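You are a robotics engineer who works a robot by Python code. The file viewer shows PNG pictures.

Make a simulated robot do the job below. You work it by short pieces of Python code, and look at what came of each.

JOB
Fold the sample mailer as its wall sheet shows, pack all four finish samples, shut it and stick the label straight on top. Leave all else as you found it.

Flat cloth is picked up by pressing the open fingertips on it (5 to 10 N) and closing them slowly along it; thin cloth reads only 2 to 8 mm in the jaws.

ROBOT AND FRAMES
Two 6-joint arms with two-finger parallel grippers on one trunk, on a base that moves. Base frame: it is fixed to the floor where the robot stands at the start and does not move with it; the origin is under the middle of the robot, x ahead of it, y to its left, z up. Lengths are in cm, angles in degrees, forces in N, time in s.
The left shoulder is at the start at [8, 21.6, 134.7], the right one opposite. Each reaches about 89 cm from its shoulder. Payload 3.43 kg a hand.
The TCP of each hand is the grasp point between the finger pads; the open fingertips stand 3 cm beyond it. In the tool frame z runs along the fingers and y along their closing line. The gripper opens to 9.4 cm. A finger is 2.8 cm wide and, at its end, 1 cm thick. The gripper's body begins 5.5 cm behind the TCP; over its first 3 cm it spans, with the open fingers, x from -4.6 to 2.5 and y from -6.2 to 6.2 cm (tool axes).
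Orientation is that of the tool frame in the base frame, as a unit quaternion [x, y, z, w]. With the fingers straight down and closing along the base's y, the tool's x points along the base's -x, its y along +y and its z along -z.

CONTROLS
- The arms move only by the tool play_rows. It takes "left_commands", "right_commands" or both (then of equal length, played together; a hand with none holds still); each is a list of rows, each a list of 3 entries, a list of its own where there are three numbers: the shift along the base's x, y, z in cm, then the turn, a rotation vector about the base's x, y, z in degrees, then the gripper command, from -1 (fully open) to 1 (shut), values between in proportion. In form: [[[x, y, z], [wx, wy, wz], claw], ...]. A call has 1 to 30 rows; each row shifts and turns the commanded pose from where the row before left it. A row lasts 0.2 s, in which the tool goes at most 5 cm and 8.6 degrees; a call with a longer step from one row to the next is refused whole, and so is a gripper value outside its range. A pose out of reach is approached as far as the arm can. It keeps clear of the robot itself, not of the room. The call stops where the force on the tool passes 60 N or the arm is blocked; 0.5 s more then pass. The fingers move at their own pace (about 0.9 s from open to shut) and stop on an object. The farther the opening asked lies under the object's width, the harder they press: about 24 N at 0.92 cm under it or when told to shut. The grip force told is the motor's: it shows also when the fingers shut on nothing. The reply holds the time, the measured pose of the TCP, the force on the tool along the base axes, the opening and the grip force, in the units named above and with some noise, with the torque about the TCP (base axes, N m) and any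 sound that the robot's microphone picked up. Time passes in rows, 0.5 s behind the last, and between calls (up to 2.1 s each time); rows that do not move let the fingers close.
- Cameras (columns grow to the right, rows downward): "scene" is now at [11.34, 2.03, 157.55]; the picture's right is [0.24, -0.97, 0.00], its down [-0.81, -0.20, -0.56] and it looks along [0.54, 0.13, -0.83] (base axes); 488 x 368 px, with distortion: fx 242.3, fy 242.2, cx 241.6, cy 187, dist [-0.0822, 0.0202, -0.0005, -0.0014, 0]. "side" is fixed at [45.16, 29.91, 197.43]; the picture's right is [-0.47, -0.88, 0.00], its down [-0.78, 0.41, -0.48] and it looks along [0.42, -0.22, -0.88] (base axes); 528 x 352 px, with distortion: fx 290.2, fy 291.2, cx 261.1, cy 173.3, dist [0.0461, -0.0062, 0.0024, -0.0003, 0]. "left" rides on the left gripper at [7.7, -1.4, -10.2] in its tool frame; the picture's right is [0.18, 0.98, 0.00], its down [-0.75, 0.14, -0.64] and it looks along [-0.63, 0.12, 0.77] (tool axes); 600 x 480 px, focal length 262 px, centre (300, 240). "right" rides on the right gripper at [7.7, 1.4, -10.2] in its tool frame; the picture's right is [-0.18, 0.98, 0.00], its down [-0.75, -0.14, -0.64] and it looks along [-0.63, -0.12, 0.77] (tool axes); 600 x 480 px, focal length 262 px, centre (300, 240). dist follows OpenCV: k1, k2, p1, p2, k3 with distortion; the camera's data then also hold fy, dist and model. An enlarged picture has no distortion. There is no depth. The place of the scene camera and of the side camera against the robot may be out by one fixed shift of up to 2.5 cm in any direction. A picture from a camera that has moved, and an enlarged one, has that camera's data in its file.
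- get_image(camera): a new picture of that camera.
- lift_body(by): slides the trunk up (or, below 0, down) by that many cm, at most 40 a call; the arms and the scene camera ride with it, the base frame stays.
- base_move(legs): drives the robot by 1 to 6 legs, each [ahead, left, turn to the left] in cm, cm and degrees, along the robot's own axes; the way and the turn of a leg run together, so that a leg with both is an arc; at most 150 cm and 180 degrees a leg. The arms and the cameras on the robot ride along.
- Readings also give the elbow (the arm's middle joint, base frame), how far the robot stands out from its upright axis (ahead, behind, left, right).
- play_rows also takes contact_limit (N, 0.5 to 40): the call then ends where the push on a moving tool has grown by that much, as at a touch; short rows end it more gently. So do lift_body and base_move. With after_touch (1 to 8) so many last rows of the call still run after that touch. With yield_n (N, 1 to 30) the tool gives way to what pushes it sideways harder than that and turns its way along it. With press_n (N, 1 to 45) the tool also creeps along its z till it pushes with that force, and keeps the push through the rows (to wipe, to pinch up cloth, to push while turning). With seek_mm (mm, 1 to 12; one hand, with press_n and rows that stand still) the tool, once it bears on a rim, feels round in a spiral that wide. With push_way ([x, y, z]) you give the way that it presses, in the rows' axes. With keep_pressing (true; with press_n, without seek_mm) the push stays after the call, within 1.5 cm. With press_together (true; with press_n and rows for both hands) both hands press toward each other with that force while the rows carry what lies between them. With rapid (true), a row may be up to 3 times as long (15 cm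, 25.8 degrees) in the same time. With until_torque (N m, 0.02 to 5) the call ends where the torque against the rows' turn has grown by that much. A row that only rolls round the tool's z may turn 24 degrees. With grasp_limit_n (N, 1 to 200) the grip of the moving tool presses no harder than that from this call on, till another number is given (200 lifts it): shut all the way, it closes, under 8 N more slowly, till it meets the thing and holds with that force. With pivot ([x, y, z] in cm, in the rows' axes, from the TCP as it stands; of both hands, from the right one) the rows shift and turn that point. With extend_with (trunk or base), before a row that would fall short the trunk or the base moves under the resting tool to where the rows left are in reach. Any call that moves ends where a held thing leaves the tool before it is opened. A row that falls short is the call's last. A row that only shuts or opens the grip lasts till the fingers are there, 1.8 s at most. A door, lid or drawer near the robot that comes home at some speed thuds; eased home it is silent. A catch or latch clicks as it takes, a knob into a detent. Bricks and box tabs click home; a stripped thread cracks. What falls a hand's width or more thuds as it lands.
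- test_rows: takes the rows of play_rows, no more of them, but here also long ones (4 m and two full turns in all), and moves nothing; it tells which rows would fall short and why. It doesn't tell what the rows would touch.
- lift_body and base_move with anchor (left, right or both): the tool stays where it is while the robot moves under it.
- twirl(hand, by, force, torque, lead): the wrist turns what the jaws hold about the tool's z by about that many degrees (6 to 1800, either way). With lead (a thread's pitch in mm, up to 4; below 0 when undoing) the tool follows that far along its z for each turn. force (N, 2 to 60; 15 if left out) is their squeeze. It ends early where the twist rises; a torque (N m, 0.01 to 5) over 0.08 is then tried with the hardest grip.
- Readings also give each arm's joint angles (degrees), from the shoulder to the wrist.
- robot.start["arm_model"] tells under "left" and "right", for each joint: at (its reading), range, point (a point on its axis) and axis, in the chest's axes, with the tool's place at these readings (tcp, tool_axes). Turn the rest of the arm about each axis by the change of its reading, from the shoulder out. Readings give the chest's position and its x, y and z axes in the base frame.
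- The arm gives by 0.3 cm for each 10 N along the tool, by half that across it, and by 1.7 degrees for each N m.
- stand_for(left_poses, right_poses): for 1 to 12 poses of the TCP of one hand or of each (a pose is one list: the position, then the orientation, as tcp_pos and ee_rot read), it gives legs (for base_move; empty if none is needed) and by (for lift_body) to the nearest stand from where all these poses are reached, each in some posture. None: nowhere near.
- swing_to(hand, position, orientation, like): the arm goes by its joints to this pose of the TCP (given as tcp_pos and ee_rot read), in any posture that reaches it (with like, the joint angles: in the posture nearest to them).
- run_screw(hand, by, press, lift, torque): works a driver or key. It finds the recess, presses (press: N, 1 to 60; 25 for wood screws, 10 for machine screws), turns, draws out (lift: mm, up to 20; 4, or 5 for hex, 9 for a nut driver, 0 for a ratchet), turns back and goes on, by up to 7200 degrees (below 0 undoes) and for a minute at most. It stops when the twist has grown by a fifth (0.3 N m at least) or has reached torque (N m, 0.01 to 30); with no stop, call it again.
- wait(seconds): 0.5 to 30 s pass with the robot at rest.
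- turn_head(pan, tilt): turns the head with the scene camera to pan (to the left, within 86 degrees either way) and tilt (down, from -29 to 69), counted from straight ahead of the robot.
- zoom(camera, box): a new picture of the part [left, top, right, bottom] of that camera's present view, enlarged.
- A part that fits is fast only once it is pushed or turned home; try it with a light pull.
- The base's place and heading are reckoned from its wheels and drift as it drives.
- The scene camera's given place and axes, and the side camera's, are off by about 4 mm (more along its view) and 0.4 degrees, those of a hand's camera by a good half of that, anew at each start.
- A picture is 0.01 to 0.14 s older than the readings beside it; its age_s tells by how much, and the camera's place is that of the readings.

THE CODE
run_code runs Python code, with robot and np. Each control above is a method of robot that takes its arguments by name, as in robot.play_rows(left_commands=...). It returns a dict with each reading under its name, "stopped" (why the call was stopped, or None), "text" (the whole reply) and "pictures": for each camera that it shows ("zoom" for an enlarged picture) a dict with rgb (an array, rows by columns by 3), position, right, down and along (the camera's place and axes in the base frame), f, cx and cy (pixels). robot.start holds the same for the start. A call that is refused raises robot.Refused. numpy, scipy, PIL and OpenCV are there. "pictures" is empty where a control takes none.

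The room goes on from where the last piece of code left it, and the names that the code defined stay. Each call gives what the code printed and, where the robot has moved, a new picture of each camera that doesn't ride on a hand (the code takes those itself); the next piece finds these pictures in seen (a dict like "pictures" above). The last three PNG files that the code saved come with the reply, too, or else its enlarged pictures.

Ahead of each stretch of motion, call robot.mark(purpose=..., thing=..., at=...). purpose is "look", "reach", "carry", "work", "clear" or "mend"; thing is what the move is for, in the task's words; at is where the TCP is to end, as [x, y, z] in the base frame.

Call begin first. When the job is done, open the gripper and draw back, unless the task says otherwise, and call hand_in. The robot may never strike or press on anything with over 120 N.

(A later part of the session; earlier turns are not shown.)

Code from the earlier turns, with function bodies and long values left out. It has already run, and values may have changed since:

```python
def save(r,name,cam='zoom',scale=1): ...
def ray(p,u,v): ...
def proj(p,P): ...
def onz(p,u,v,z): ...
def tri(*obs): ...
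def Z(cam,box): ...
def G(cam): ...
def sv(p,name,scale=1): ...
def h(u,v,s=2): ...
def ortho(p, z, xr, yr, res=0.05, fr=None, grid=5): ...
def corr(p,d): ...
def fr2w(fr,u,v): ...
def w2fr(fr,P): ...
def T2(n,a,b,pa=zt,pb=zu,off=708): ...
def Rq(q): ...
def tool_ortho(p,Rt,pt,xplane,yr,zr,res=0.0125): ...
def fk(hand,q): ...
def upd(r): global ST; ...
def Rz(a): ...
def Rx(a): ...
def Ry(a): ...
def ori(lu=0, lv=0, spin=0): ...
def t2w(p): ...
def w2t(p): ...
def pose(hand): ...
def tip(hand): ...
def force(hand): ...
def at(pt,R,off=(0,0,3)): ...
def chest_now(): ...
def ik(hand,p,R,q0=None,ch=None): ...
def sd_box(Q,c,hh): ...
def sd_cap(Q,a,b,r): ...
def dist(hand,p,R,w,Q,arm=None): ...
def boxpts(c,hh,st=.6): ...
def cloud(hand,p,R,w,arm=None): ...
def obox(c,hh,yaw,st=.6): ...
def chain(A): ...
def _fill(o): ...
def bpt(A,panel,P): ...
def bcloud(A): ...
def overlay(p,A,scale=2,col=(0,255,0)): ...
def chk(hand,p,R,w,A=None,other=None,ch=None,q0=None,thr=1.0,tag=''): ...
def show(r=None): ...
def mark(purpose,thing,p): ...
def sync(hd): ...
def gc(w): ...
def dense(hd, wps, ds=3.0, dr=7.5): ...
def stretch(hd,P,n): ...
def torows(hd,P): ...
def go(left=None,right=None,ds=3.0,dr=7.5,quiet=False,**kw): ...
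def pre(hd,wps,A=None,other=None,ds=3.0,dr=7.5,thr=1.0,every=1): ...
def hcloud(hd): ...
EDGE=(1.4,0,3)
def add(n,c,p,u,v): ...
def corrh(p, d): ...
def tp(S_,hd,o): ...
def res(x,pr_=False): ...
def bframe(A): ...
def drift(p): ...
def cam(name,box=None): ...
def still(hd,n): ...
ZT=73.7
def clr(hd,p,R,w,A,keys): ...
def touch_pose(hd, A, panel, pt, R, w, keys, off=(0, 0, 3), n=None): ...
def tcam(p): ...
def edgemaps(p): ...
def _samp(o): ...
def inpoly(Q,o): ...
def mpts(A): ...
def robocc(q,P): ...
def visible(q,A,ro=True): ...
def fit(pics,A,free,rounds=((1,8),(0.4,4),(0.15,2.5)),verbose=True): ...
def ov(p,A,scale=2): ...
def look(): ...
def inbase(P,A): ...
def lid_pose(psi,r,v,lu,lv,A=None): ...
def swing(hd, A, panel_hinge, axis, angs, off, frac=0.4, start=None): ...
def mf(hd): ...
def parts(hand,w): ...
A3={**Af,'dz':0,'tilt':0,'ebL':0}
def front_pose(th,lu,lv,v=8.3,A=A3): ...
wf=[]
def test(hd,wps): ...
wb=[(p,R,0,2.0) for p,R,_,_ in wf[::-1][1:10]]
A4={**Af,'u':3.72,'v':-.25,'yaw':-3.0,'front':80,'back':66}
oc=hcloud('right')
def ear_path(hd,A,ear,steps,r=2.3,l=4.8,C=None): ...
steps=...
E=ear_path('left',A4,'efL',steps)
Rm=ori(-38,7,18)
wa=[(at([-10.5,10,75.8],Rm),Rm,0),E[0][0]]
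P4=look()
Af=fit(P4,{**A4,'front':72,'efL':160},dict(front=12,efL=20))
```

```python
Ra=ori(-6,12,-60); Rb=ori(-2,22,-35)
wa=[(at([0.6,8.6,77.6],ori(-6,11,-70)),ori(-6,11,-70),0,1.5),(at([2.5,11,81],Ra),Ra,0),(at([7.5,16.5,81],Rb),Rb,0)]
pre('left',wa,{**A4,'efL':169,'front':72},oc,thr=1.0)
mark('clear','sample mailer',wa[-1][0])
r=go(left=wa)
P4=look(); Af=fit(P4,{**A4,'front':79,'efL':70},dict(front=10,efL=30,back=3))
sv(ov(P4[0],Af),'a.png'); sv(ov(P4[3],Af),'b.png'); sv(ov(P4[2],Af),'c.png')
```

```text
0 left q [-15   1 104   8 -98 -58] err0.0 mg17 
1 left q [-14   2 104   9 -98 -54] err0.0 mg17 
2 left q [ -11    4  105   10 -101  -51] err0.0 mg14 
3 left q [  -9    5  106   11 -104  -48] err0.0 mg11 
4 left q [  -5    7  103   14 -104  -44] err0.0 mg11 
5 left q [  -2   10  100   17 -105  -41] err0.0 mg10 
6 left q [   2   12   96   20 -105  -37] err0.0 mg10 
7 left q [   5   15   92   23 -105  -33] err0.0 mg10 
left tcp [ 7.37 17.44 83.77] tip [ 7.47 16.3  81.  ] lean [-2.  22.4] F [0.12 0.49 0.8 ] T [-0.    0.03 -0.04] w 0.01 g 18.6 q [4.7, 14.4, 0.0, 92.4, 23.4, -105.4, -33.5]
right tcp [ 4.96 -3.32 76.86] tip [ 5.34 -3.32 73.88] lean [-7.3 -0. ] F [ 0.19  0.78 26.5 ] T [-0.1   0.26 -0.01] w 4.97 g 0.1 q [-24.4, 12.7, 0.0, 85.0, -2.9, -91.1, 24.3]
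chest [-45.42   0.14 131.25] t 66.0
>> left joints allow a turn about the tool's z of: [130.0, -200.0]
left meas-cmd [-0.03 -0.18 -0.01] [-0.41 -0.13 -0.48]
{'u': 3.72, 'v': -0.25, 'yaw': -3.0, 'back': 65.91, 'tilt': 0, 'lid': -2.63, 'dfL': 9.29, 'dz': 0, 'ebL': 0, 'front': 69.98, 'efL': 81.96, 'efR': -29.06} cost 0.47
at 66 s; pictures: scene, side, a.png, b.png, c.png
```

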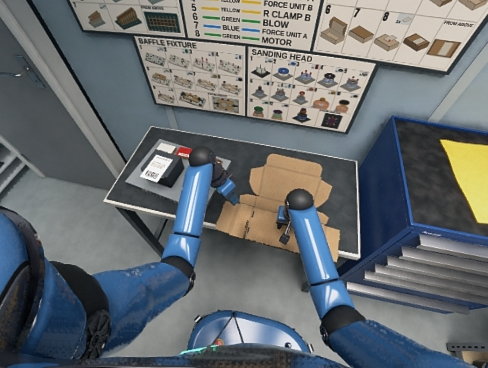

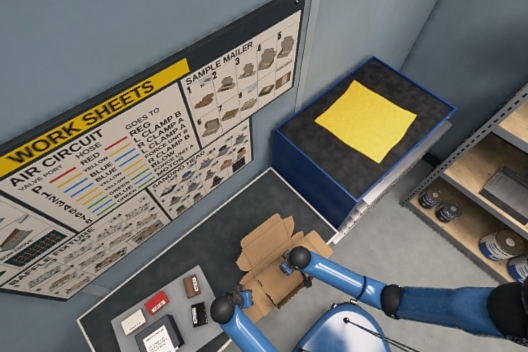

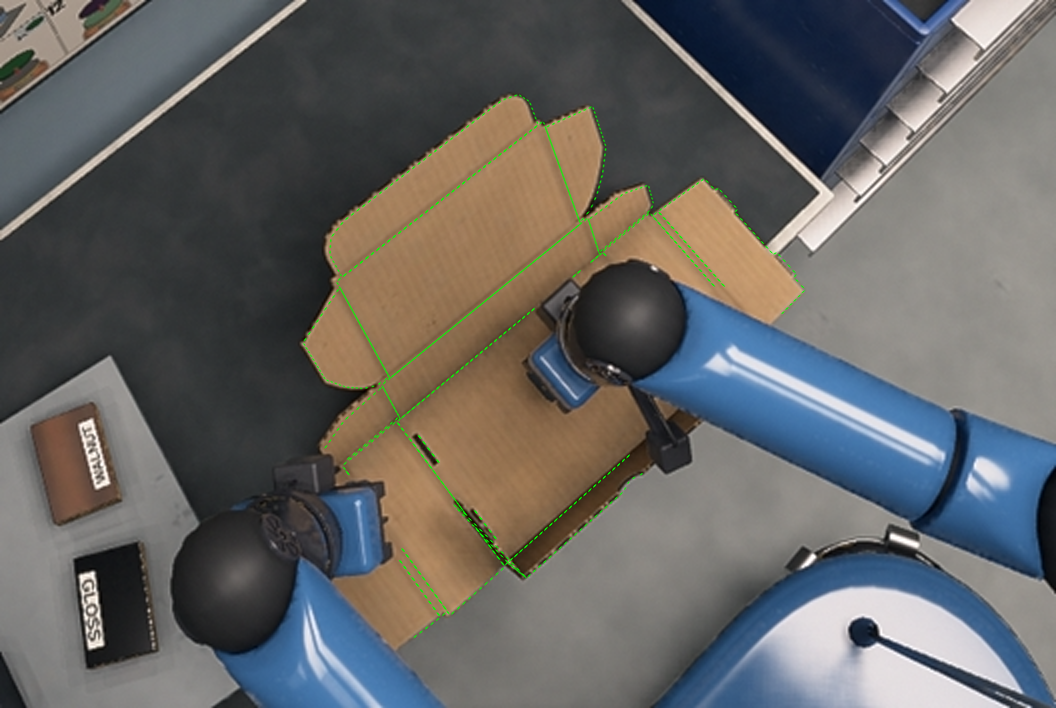

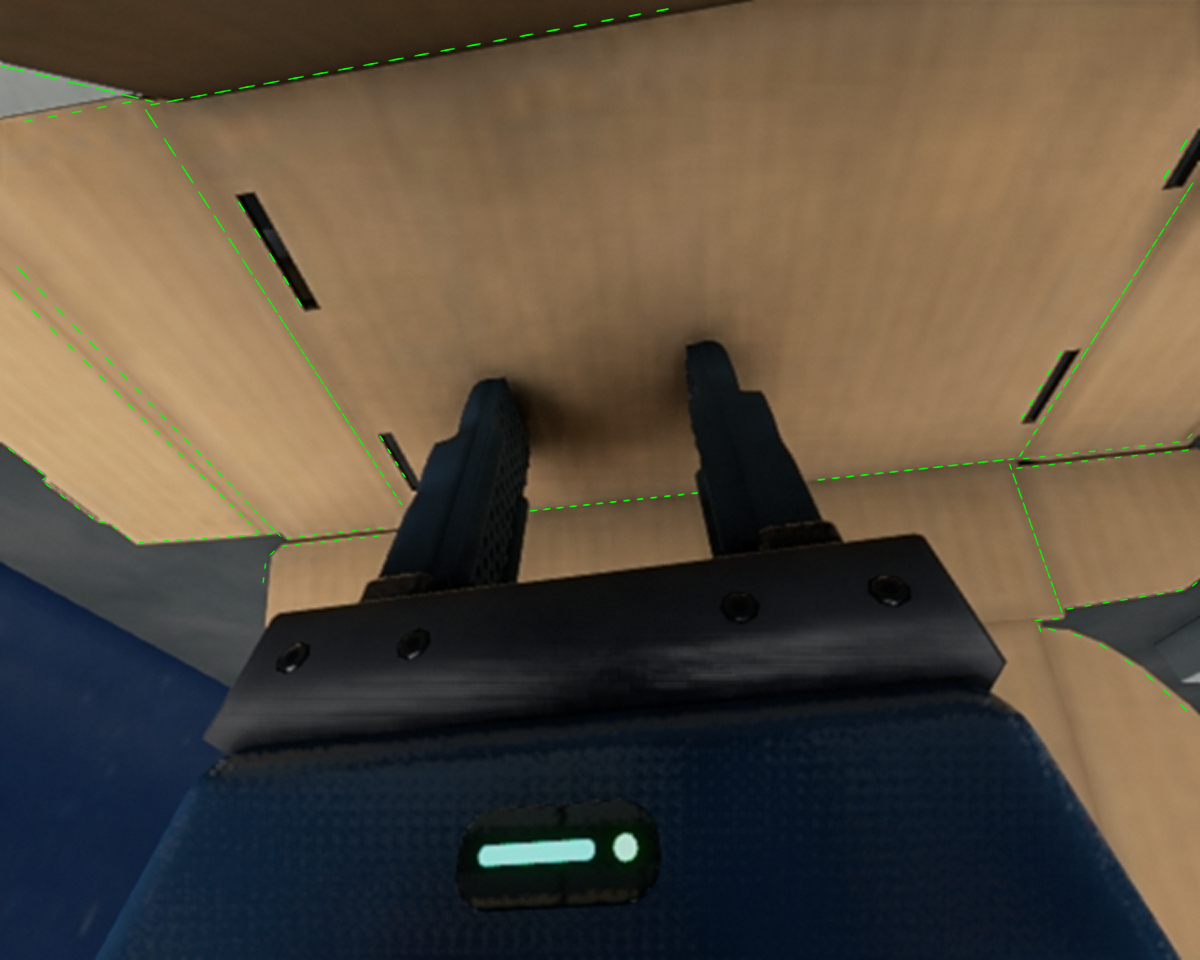

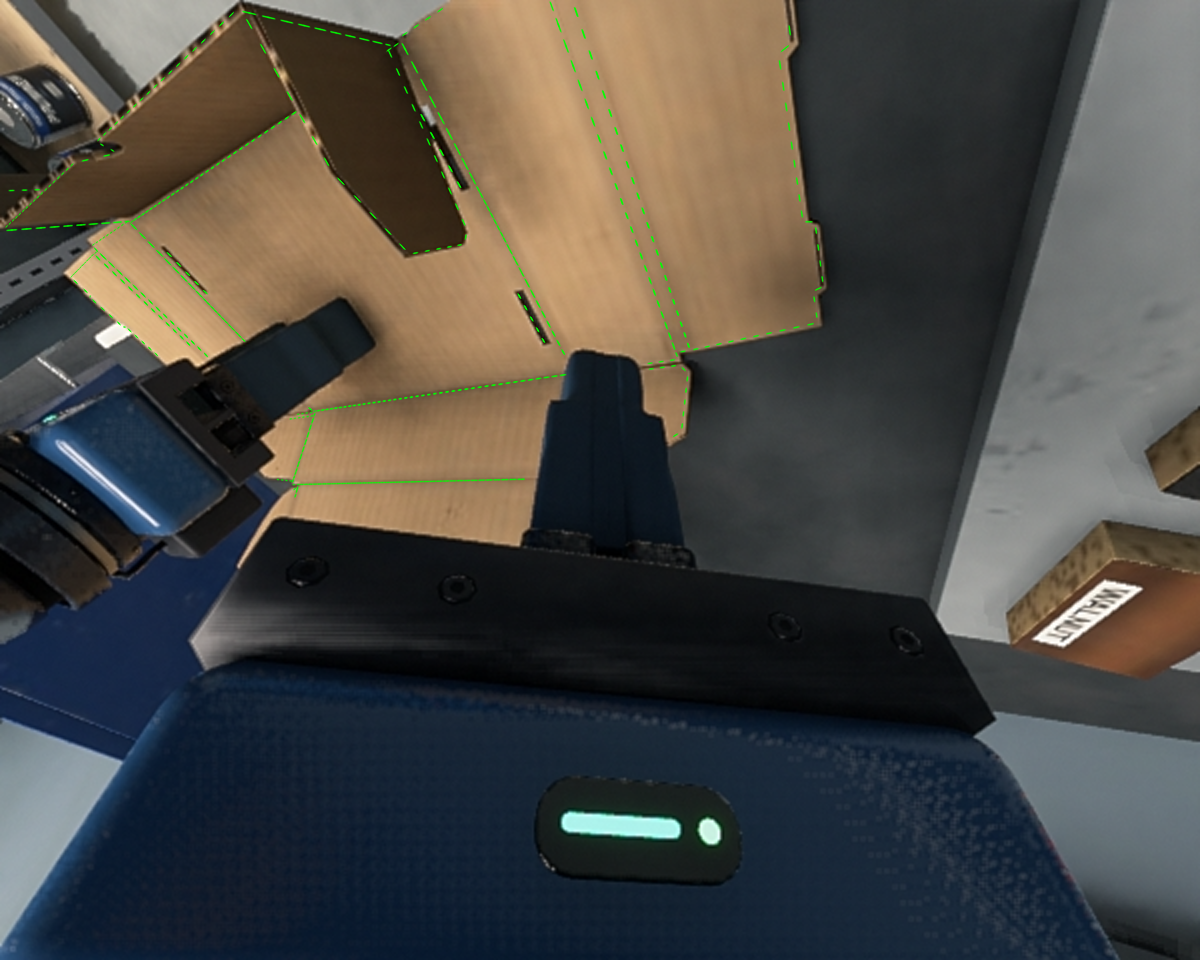

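```python
A5={**A4,'front':70,'efL':82,'back':66}
steps=[(-14,66,10,36,-88),(0,66,10,35,-86),(20,67,10,33,-76),(40,67,8,30,-66),(60,67,6,26,-56),(80,66,4,22,-46),(100,66,2,18,-37),(120,65,0,14,-28),(138,64,-2,11,-20),(154,63,-3,9,-13),(168,62,-4,8,-8)]
E=ear_path('left',A5,'ebL',steps,r=2.4,l=4.8,C=np.array([-1.3,-.7,2.9]))
for (w_,Ab),s in zip(E,steps): chk('left',w_[0],w_[1],0,Ab if s[0]>-5 else A5,oc,tag='%d %s'%(s[0],w_[0]+3*w_[1][:,2]),thr=.8)
Rm=ori(4,30,-65)
wa=[(at([12.5,18.8,80],Rm),Rm,0),(E[0][0][0]+[.4,1.2,1.3],E[0][0][1],0),E[0][0]]
pre('left',wa,A5,oc,thr=1.2)
```

```text
-14 [13.93 15.34 74.5 ] left q [   8   41   31   34  -89 -104] err0.0 mg26 table:tipa0.1,tipb0.2 | gloss:cam0.6 | ebL:tipb0.7,finb0.6
0 [12.85 15.6  74.97] left q [  8  36  42  33 -94 -99] err0.0 mg21 table:tipa0.4,tipb0.5 | ebL:tipa0.5,tipb-0.4
20 [11.06 15.56 75.65] left q [  7  30  54  31 -98 -85] err0.0 mg17 ebL:tipa0.8,tipb-0.1
40 [ 9.46 14.95 76.29] left q [   6   25   66   29 -101  -72] err0.0 mg14 ebL:tipa0.7,tipb-0.0
60 [ 8.16 13.84 76.83] left q [   3   20   75   26 -102  -58] err0.0 mg13 ebL:tipa0.7,tipb-0.0
80 [ 7.36 12.34 77.25] left q [  -1   17   81   23 -102  -44] err0.0 mg13 ebL:tipa0.6,tipb-0.0
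100 [ 7.03 10.67 77.37] left q [  -5   16   85   18 -101  -32] err0.0 mg14 ebL:tipa0.5,tipb-0.0
120 [ 7.3   9.01 77.3 ] left q [ -9  16  86  14 -99 -20] err0.0 mg16 ebL:tipa0.4,tipb-0.0
138 [ 7.96  7.69 77.01] left q [-12  16  85  10 -97  -9] err0.0 mg18 ebL:tipa0.2,tipb-0.0
154 [ 8.81  6.76 76.59] left q [-14  17  82   8 -95  -1] err0.0 mg20 ebL:tipa0.1,tipb0.0 | other:body1.9
168 [ 9.72  6.21 76.1 ] left q [-15  19  80   7 -93   5] err0.0 mg22 back:tipa0.7 | ebL:tipa0.0,tipb-0.0 | other:body1.4,hous1.8
0 left q [   6   17   88   25 -105  -40] err0.0 mg10 
1 left q [   7   19   84   26 -105  -48] err0.0 mg10 
2 left q [   8   22   79   28 -104  -55] err0.0 mg11 
3 left q [   9   25   73   29 -104  -62] err0.0 mg11 
4 left q [  10   28   67   30 -103  -70] err0.0 mg12 
5 left q [  10   30   61   31 -101  -78] err0.0 mg14 
6 left q [  9  32  54  32 -99 -86] err0.0 mg16 
7 left q [  9  36  46  33 -96 -94] err0.0 mg19 ebL:tipb0.7
8 left q [   9   41   34   34  -92 -104] err0.0 mg23 table:tipa1.2 | ebL:tipb0.8
9 left q [   8   41   33   34  -91 -104] err0.0 mg24 table:tipa0.5,tipb0.7 | gloss:cam1.1 | ebL:tipb0.7
10 left q [   8   41   31   34  -89 -104] err0.0 mg26 table:tipa0.1,tipb0.2 | gloss:cam0.6 | ebL:tipb0.7,finb0.6
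at 66 s; pictures: none, as the robot has not moved
```

```python
steps=[(-13,66,16,31,-86),(0,66,15,31,-85),(20,67,13,30,-76),(40,67,10,28,-66),(60,67,7,25,-56),(80,66,4,22,-46),(100,66,2,19,-37),(120,65,0,16,-28),(138,64,-2,14,-20),(154,63,-3,13,-13),(168,62,-4,12,-8)]
E=ear_path('left',A5,'ebL',steps,r=3.0,l=4.6,C=np.array([-1.3,-.7,2.9]))
for (w_,Ab),s in zip(E,steps): chk('left',w_[0],w_[1],0,Ab if s[0]>-5 else A5,oc,tag='%d %s'%(s[0],w_[0]+3*w_[1][:,2]),thr=.8)
Rm=ori(8,28,-65)
wa=[(at([13,19,80.2],Rm),Rm,0),(E[0][0][0]+[.7,1.3,1.2],E[0][0][1],0),E[0][0]]
pre('left',wa,A5,oc,thr=1.2)
```

```text
-13 [13.95 15.24 75.11] left q [   5   51   12   29  -85 -102] err0.1 mg10 table:tipa0.6 | ebL:tipb0.8
0 [13.02 15.45 75.54] left q [  6  41  34  29 -94 -96] err0.0 mg21 ebL:tipa0.6,tipb-0.2
20 [11.33 15.4  76.21] left q [   6   33   51   29 -100  -84] err0.0 mg15 ebL:tipa0.8,tipb-0.1
40 [ 9.79 14.8  76.83] left q [   5   26   64   28 -102  -70] err0.0 mg13 ebL:tipa0.8,tipb-0.0
60 [ 8.54 13.73 77.34] left q [   2   22   74   25 -103  -57] err0.0 mg12 ebL:tipa0.7,tipb-0.0
80 [ 7.78 12.29 77.71] left q [  -1   18   81   23 -102  -44] err0.0 mg13 ebL:tipa0.6,tipb0.0
100 [ 7.45 10.68 77.81] left q [  -4   17   84   19 -101  -32] err0.0 mg14 ebL:tipa0.5,tipb0.0
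120 [ 7.71  9.08 77.73] left q [ -8  16  85  16 -99 -20] err0.0 mg16 ebL:tipa0.4,tipb0.0
138 [ 8.34  7.8  77.43] left q [-10  16  85  14 -97 -11] err0.0 mg18 ebL:tipa0.3,tipb0.0
154 [ 9.16  6.9  77.01] left q [-12  17  83  12 -94  -3] err0.0 mg21 ebL:tipa0.2,tipb0.1
168 [10.04  6.37 76.54] left q [-13  18  80  11 -92   3] err0.0 mg23 back:tipa0.6,tipb0.8 | ebL:tipa0.0,tipb0.1 | other:body2.2
0 left q [   6   18   87   24 -106  -40] err0.0 mg9 
1 left q [   7   21   82   26 -106  -47] err0.0 mg9 
2 left q [   8   24   76   26 -106  -55] err0.0 mg9 
3 left q [   8   28   69   27 -106  -62] err0.0 mg9 
4 left q [   9   32   62   27 -105  -69] err0.0 mg10 
5 left q [   8   34   55   28 -103  -76] err0.0 mg12 
6 left q [   8   38   47   28 -100  -84] err0.0 mg15 
7 left q [  7  42  36  28 -96 -92] err0.0 mg19 
8 left q [   7   53   12   28  -87 -103] err0.2 mg10 ebL:tipb1.1
9 left q [   6   52   12   29  -86 -103] err0.1 mg10 table:tipa1.1 | ebL:tipb0.9
10 left q [   5   51   12   29  -85 -102] err0.1 mg10 table:tipa0.6,tipb0.8 | ebL:tipb0.8,finb1.1
at 66 s; pictures: none, as the robot has not moved
```

```python
steps[0]=(-16,66,8,31,-86); steps[1]=(-2,66,10,31,-85); steps[2]=(20,67,11,30,-76)
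E=ear_path('left',A5,'ebL',steps,r=3.0,l=4.6,C=np.array([-1.3,-.7,2.9]))
Rm=ori(4,28,-65)
wa=[(at([13,19,80.2],Rm),Rm,0),(E[0][0][0]+[.6,1.4,1.2],E[0][0][1],0),E[0][0]]
for w_ in wa[1:]+[E[1][0]]: chk('left',w_[0],w_[1],0,A5,oc,thr=1.0)
mark('reach','sample mailer',wa[-1][0]); 
go(left=wa,quiet=True,dr=8.4)
mark('work','sample mailer',E[-1][0][0])
r=go(left=[e[0] for e in E[1:]]+[E[-1][0]]*3,dr=8.4); print(mf('left'),mf('right'))
P4=look(); Af=fit(P4,{**A5,'back':62,'ebL':160},dict(back=8,ebL=20,lid=3))
sv(ov(P4[0],Af),'a.png'); sv(ov(P4[3],Af),'b.png'); sv(ov(P4[2],Af),'c.png')
```

```text
left q [  7  37  43  30 -94 -98] err0.0 mg21 
 left q [  6  36  43  30 -92 -97] err0.0 mg23 table:tipa0.6,tipb0.7 | ebL:tipb0.8,finb1.0
 left q [  6  35  46  30 -95 -95] err0.0 mg20 table:tipa1.0 | ebL:tipa0.7,tipb-0.2
left tcp [ 9.86  7.09 79.45] tip [10.08  6.46 76.53] lean [-4.4 12.3] F [-0.96 -1.    0.6 ] T [ 0.02  0.04 -0.01] w 0.01 g 19.0 q [-12.8, 18.1, 0.0, 81.2, 11.0, -92.2, 2.8]
right tcp [ 4.96 -3.32 76.86] tip [ 5.34 -3.32 73.88] lean [-7.3 -0. ] F [-0.18  1.38 26.  ] T [-0.1   0.27  0.01] w 4.97 g 0.1 q [-24.4, 12.7, 0.0, 85.0, -2.9, -91.1, 24.2]
chest [-45.42   0.15 131.25] t 72.1
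>> left joints allow a turn about the tool's z of: [170.0, -60.0]
left meas-cmd [ 0.02  0.1  -0.02] [-0.23 -0.41 -0.18]
[-0.15  0.19  0.05] [ 0.28  0.77 26.48]
{'u': 3.72, 'v': -0.25, 'yaw': -3.0, 'back': 56.16, 'tilt': 0, 'lid': -4.56, 'dfL': 9.29, 'dz': 0, 'ebL': 161.51, 'front': 70, 'efL': 82, 'efR': -29.06} cost 0.48
at 72 s; pictures: scene, side, a.png, b.png, c.png
```

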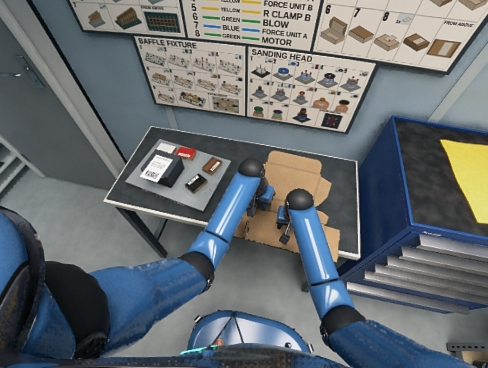

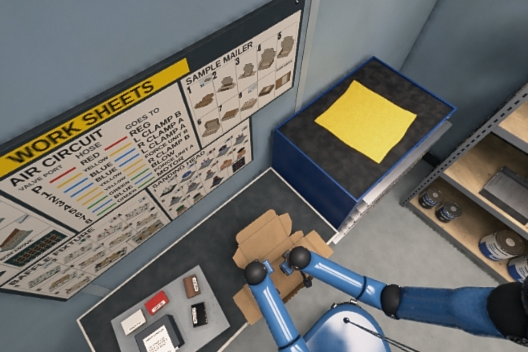

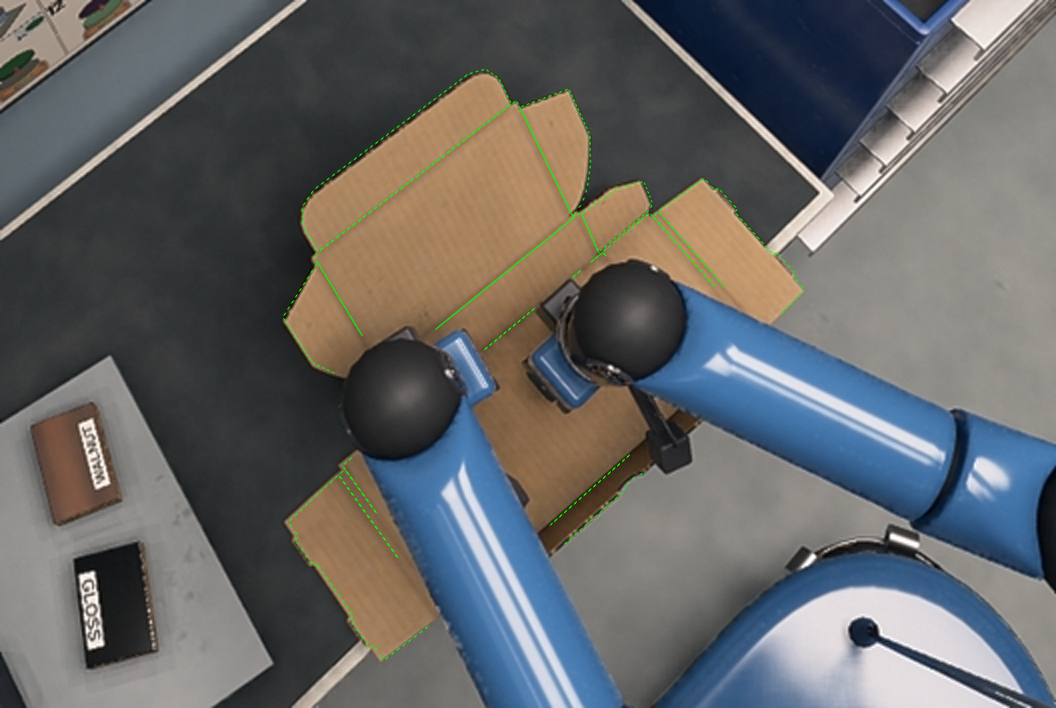

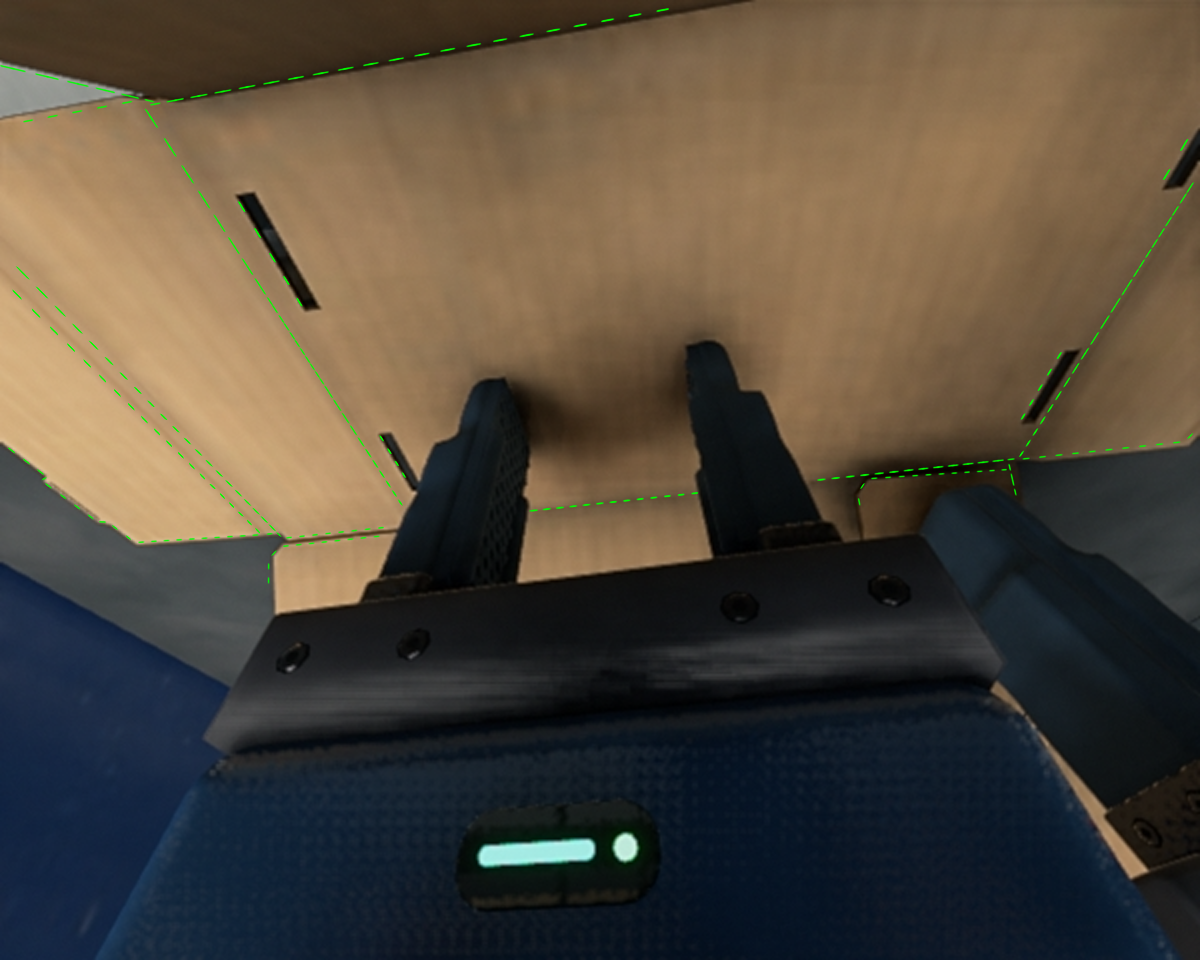

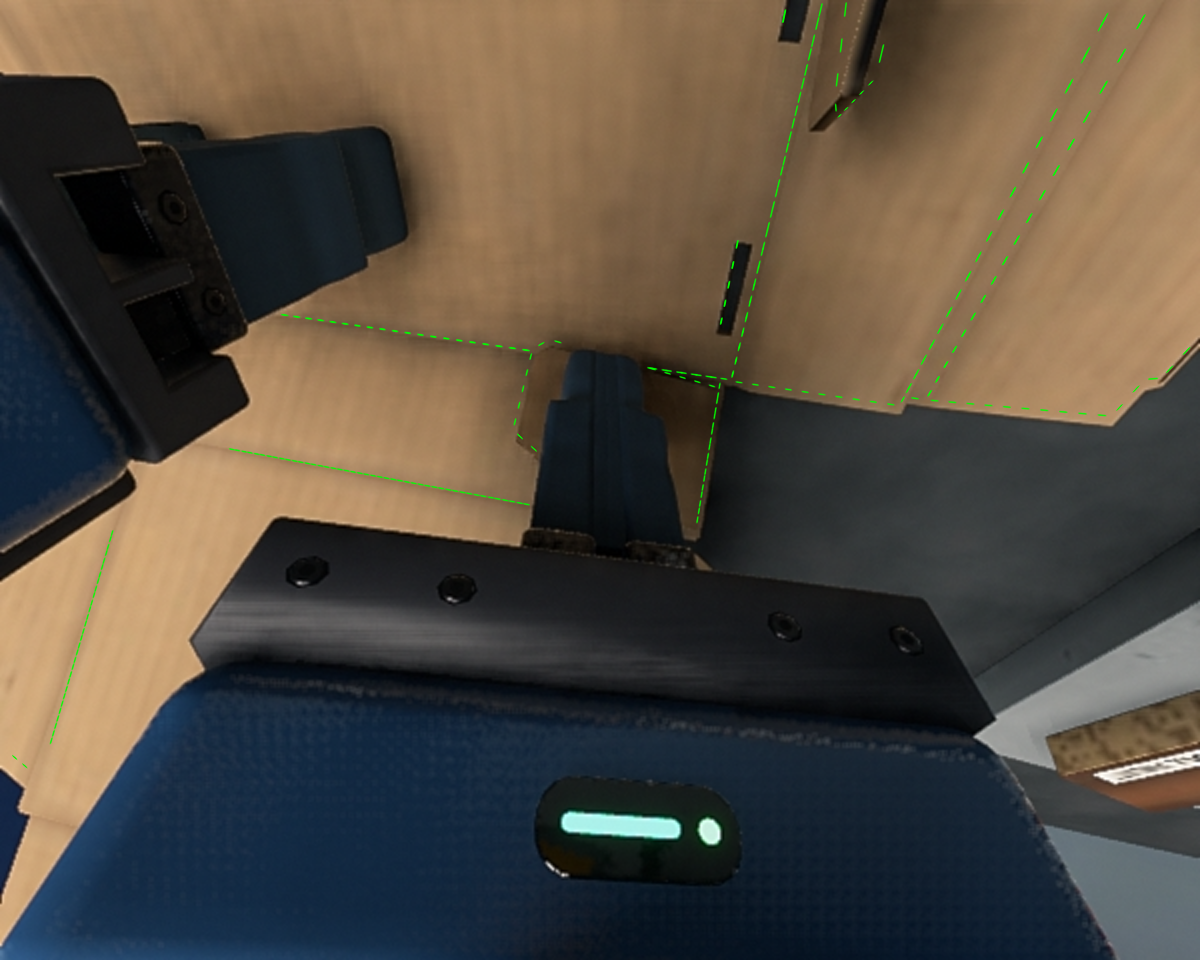

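```python
zl_=cam('left',[200,130,420,310]); zr_=cam('right',[370,190,560,340])
Af=fit([zl_,zr_,P4[0],P4[1]],{**Af,'lid':-1,'back':54},dict(back=4,ebL=12,lid=3,u=.2,v=.2))
sv(ov(zl_,Af),'a.png'); sv(ov(zr_,Af),'b.png')
```

```text
{'u': 3.95, 'v': -0.16, 'yaw': -3.0, 'back': 54.17, 'tilt': 0, 'lid': -0.01, 'dfL': 9.29, 'dz': 0, 'ebL': 160.91, 'front': 70, 'efL': 82, 'efR': -29.06} cost 0.38
at 72 s; pictures: a.png, b.png
```

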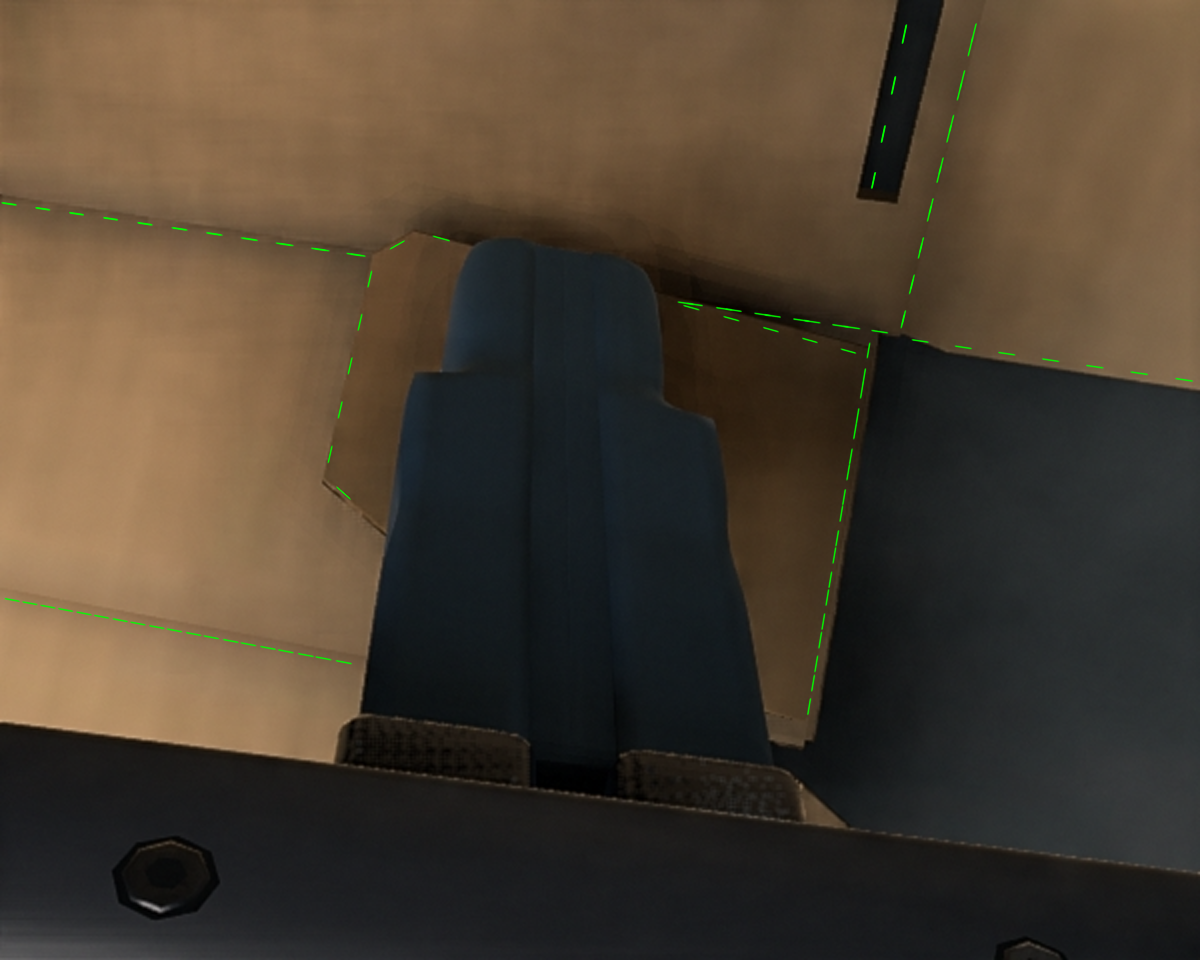

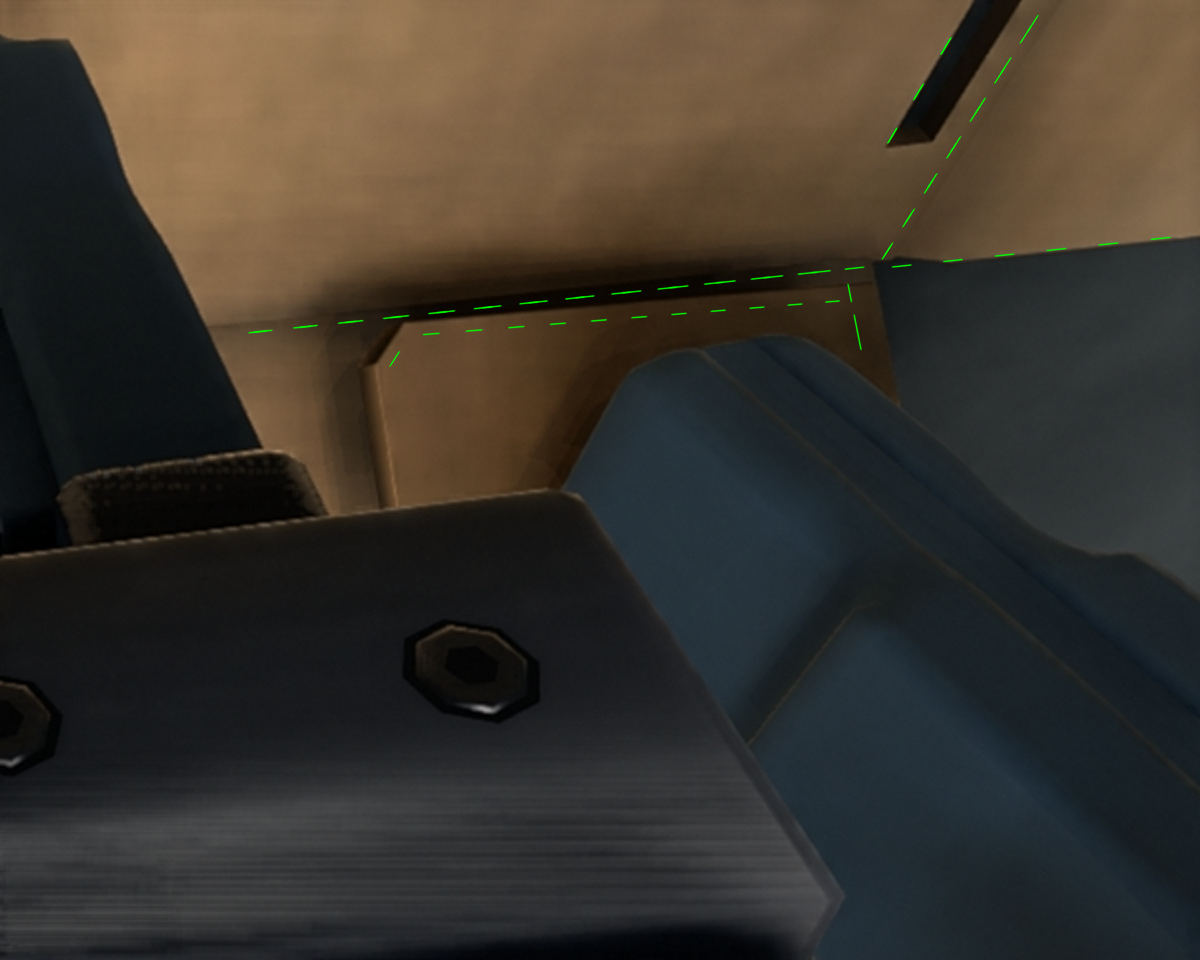

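```python
A6={**A5,'u':3.78,'v':-.2,'back':55,'ebL':79,'lid':-1}
def ear_grip(A,ear,l=4.4,r0=-.25,lean=0):
    # tool pose that pinches an ear: pads in its plane, tip centre at (r0,l), leaning in that plane toward the ear's tip
    sg=1 if ear[-1]=='L' else -1; P=lambda r,l_:bpt(A,ear,[6.75+r,sg*(10.65+l_),0])
    o=P(0,0); er=P(1,0)-o; el=P(0,1)-o; er/=np.linalg.norm(er); el/=np.linalg.norm(el)
    c,s=np.cos(np.radians(lean)),np.sin(np.radians(lean)); z=-(er*c+el*s); x=el*c-er*s
    R=np.array([x,np.cross(z,x),z]).T; return at(P(r0,l),R),R
Afin={**A6,'back':85,'ebL':110}
for lean in (12,15,18):
    p,R=ear_grip(Afin,'ebL',4.2,-.15,lean); print(lean,[round((p+R@np.array([a,b,3]))[2]-ZT,2) for a in(1.4,-1.4) for b in(.6,-.6)],inbase(p+R@EDGE,Afin)); chk('left',p,R,.17,Afin,oc,thr=1.0)
pg,Rg=ear_grip(A6,'ebL',4.2,-.15,15); chk('left',pg,Rg,2.6,A6,oc,thr=1.0)
ph=pg-Rg[:,2]*6.3; chk('left',ph,Rg,2.6,A6,oc,thr=1.0); print(ph+3*Rg[:,2])
Rm=ori(0,10,-8)
wa=[(at([8.6,7.3,79.3],Rm),Rm,0,1.5),(at([8.5,9,83],ori(8,6,-10)),ori(8,6,-10),.5),(ph,Rg,2.6)]
pre('left',wa,{**A6,'ebL':160},oc)
```

```text
12 [np.float64(0.12), np.float64(0.09), np.float64(0.48), np.float64(0.44)] [1.48 8.74 0.01]
 left q [-19  14  83  -6 -92  35] err0.0 mg23 table:tipa0.1,tipb0.1 | base:tipa0.0,tipb-0.0 | lid:cube0.7 | ebL:tipa0.1,fina0.1,tipb0.1,finb0.1 | oL:tipa0.6 | other:body1.1,hous0.8,cam1.4,wrist1.2,fore1.2
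15 [np.float64(0.05), np.float64(0.01), np.float64(0.55), np.float64(0.51)] [ 1.49  8.75 -0.06]
 left q [-20  12  85  -7 -90  36] err0.0 mg25 table:tipa0.0,tipb0.1 | base:tipa-0.0,tipb-0.0 | ebL:tipa0.1,fina0.1,tipb0.1,finb0.1 | oL:tipa0.6 | other:body0.9,hous0.5,cam1.3,wrist0.7,fore0.7
18 [np.float64(-0.02), np.float64(-0.06), np.float64(0.62), np.float64(0.59)] [ 1.51  8.75 -0.13]
 left q [-21  11  87  -9 -88  37] err0.0 mg27 table:tipa0.0,tipb0.0 | base:tipa-0.1,tipb-0.1 | ebL:tipa0.1,fina0.1,tipb0.1,finb0.1 | oL:tipa0.7 | other:body0.8,hous0.3,cam1.1,wrist0.3,fore0.3
 left q [ -11   32   56    6 -108   -2] err0.0 mg7 
 left q [ -10   36   60    6 -116   -1] err0.0 mg-1 
[ 9.82 11.15 81.91]
0 left q [-13  19  82  10 -96   4] err0.0 mg19 ebL:tipa0.7,tipb0.6 | other:body2.3
1 left q [-13  19  83  10 -99   6] err0.0 mg16 other:body2.5
2 left q [ -13   19   85   10 -102    7] err0.0 mg13 
3 left q [ -12   22   84    9 -108    6] err0.0 mg7 
4 left q [ -12   25   82    8 -114    5] err0.0 mg1 
5 left q [ -11   30   72    7 -116    2] err0.0 mg-1 
6 left q [ -10   36   60    6 -116   -1] err0.0 mg-1
at 72 s; pictures: none, as the robot has not moved
```

```python
LEAN=21; R0=.17; LE=4.1
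p,R=ear_grip(Afin,'ebL',LE,R0,LEAN); print([round((p+R@np.array([a,b,3]))[2]-ZT,2) for a in(1.4,-1.4) for b in(.6,-.6)])
pg,Rg=ear_grip(A6,'ebL',LE,R0,LEAN); chk('left',pg,Rg,2.6,A6,oc,thr=1.0)
ph=pg-Rg[:,2]*5.6
Rm=ori(-1,10,-8)
wa=[(at([8.6,7.3,79.3],Rm),Rm,0,1.5),(at([8.3,9,82.3],ori(4,6,-10)),ori(4,6,-10),.5),(ph,Rg,3.0)]
pre('left',wa,A6,oc)
mark('reach','sample mailer',ph)
r=go(left=wa)
P4=look(); Af=fit(P4,{**A6},dict(back=6,ebL=15,lid=3,front=5,efL=6))
sv(ov(P4[0],Af),'a.png'); sv(ov(P4[3],Af),'b.png'); sv(ov(P4[2],Af),'c.png')
```

```text
[np.float64(0.22), np.float64(0.18), np.float64(1.0), np.float64(0.96)]
 left q [ -10   28   65    6 -107   -1] err0.0 mg8 
0 left q [-13  18  82  10 -95   4] err0.0 mg20 other:body2.3
1 left q [-13  18  84  10 -98   6] err0.0 mg17 other:body2.5
2 left q [ -13   19   86   10 -101    7] err0.0 mg14 
3 left q [ -12   20   86    9 -106    6] err0.0 mg9 
4 left q [ -12   22   86    7 -111    5] err0.0 mg4 
5 left q [ -11   26   79    7 -113    2] err0.0 mg2 
6 left q [ -10   30   71    6 -115   -1] err0.0 mg0 
left tcp [ 9.9  11.35 84.48] tip [ 9.17 11.17 81.58] lean [14.3  3.6] F [-0.31 -0.44 -0.3 ] T [-0.01  0.02 -0.03] w 2.94 g 0.1 q [-9.9, 29.7, 0.0, 71.7, 6.4, -114.8, -0.8]
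right tcp [ 4.96 -3.32 76.86] tip [ 5.33 -3.32 73.88] lean [-7.2 -0.1] F [ 0.62  0.88 24.9 ] T [-0.12  0.21 -0.03] w 4.97 g 0.0 q [-24.4, 12.7, 0.0, 85.0, -2.8, -91.1, 24.2]
chest [-45.4    0.14 131.25] t 74.0
>> left joints allow a turn about the tool's z of: [170.0, -170.0]
left meas-cmd [-0.13 -0.04 -0.05] [-0.32 -0.25 -0.11]
{'u': 3.78, 'v': -0.2, 'yaw': -3.0, 'back': 52.71, 'tilt': 0, 'lid': 0.91, 'dfL': 9.29, 'dz': 0, 'ebL': 85.22, 'front': 71.32, 'efL': 85.15, 'efR': -29.06} cost 0.45
at 74 s; pictures: scene, side, a.png, b.png, c.png
```

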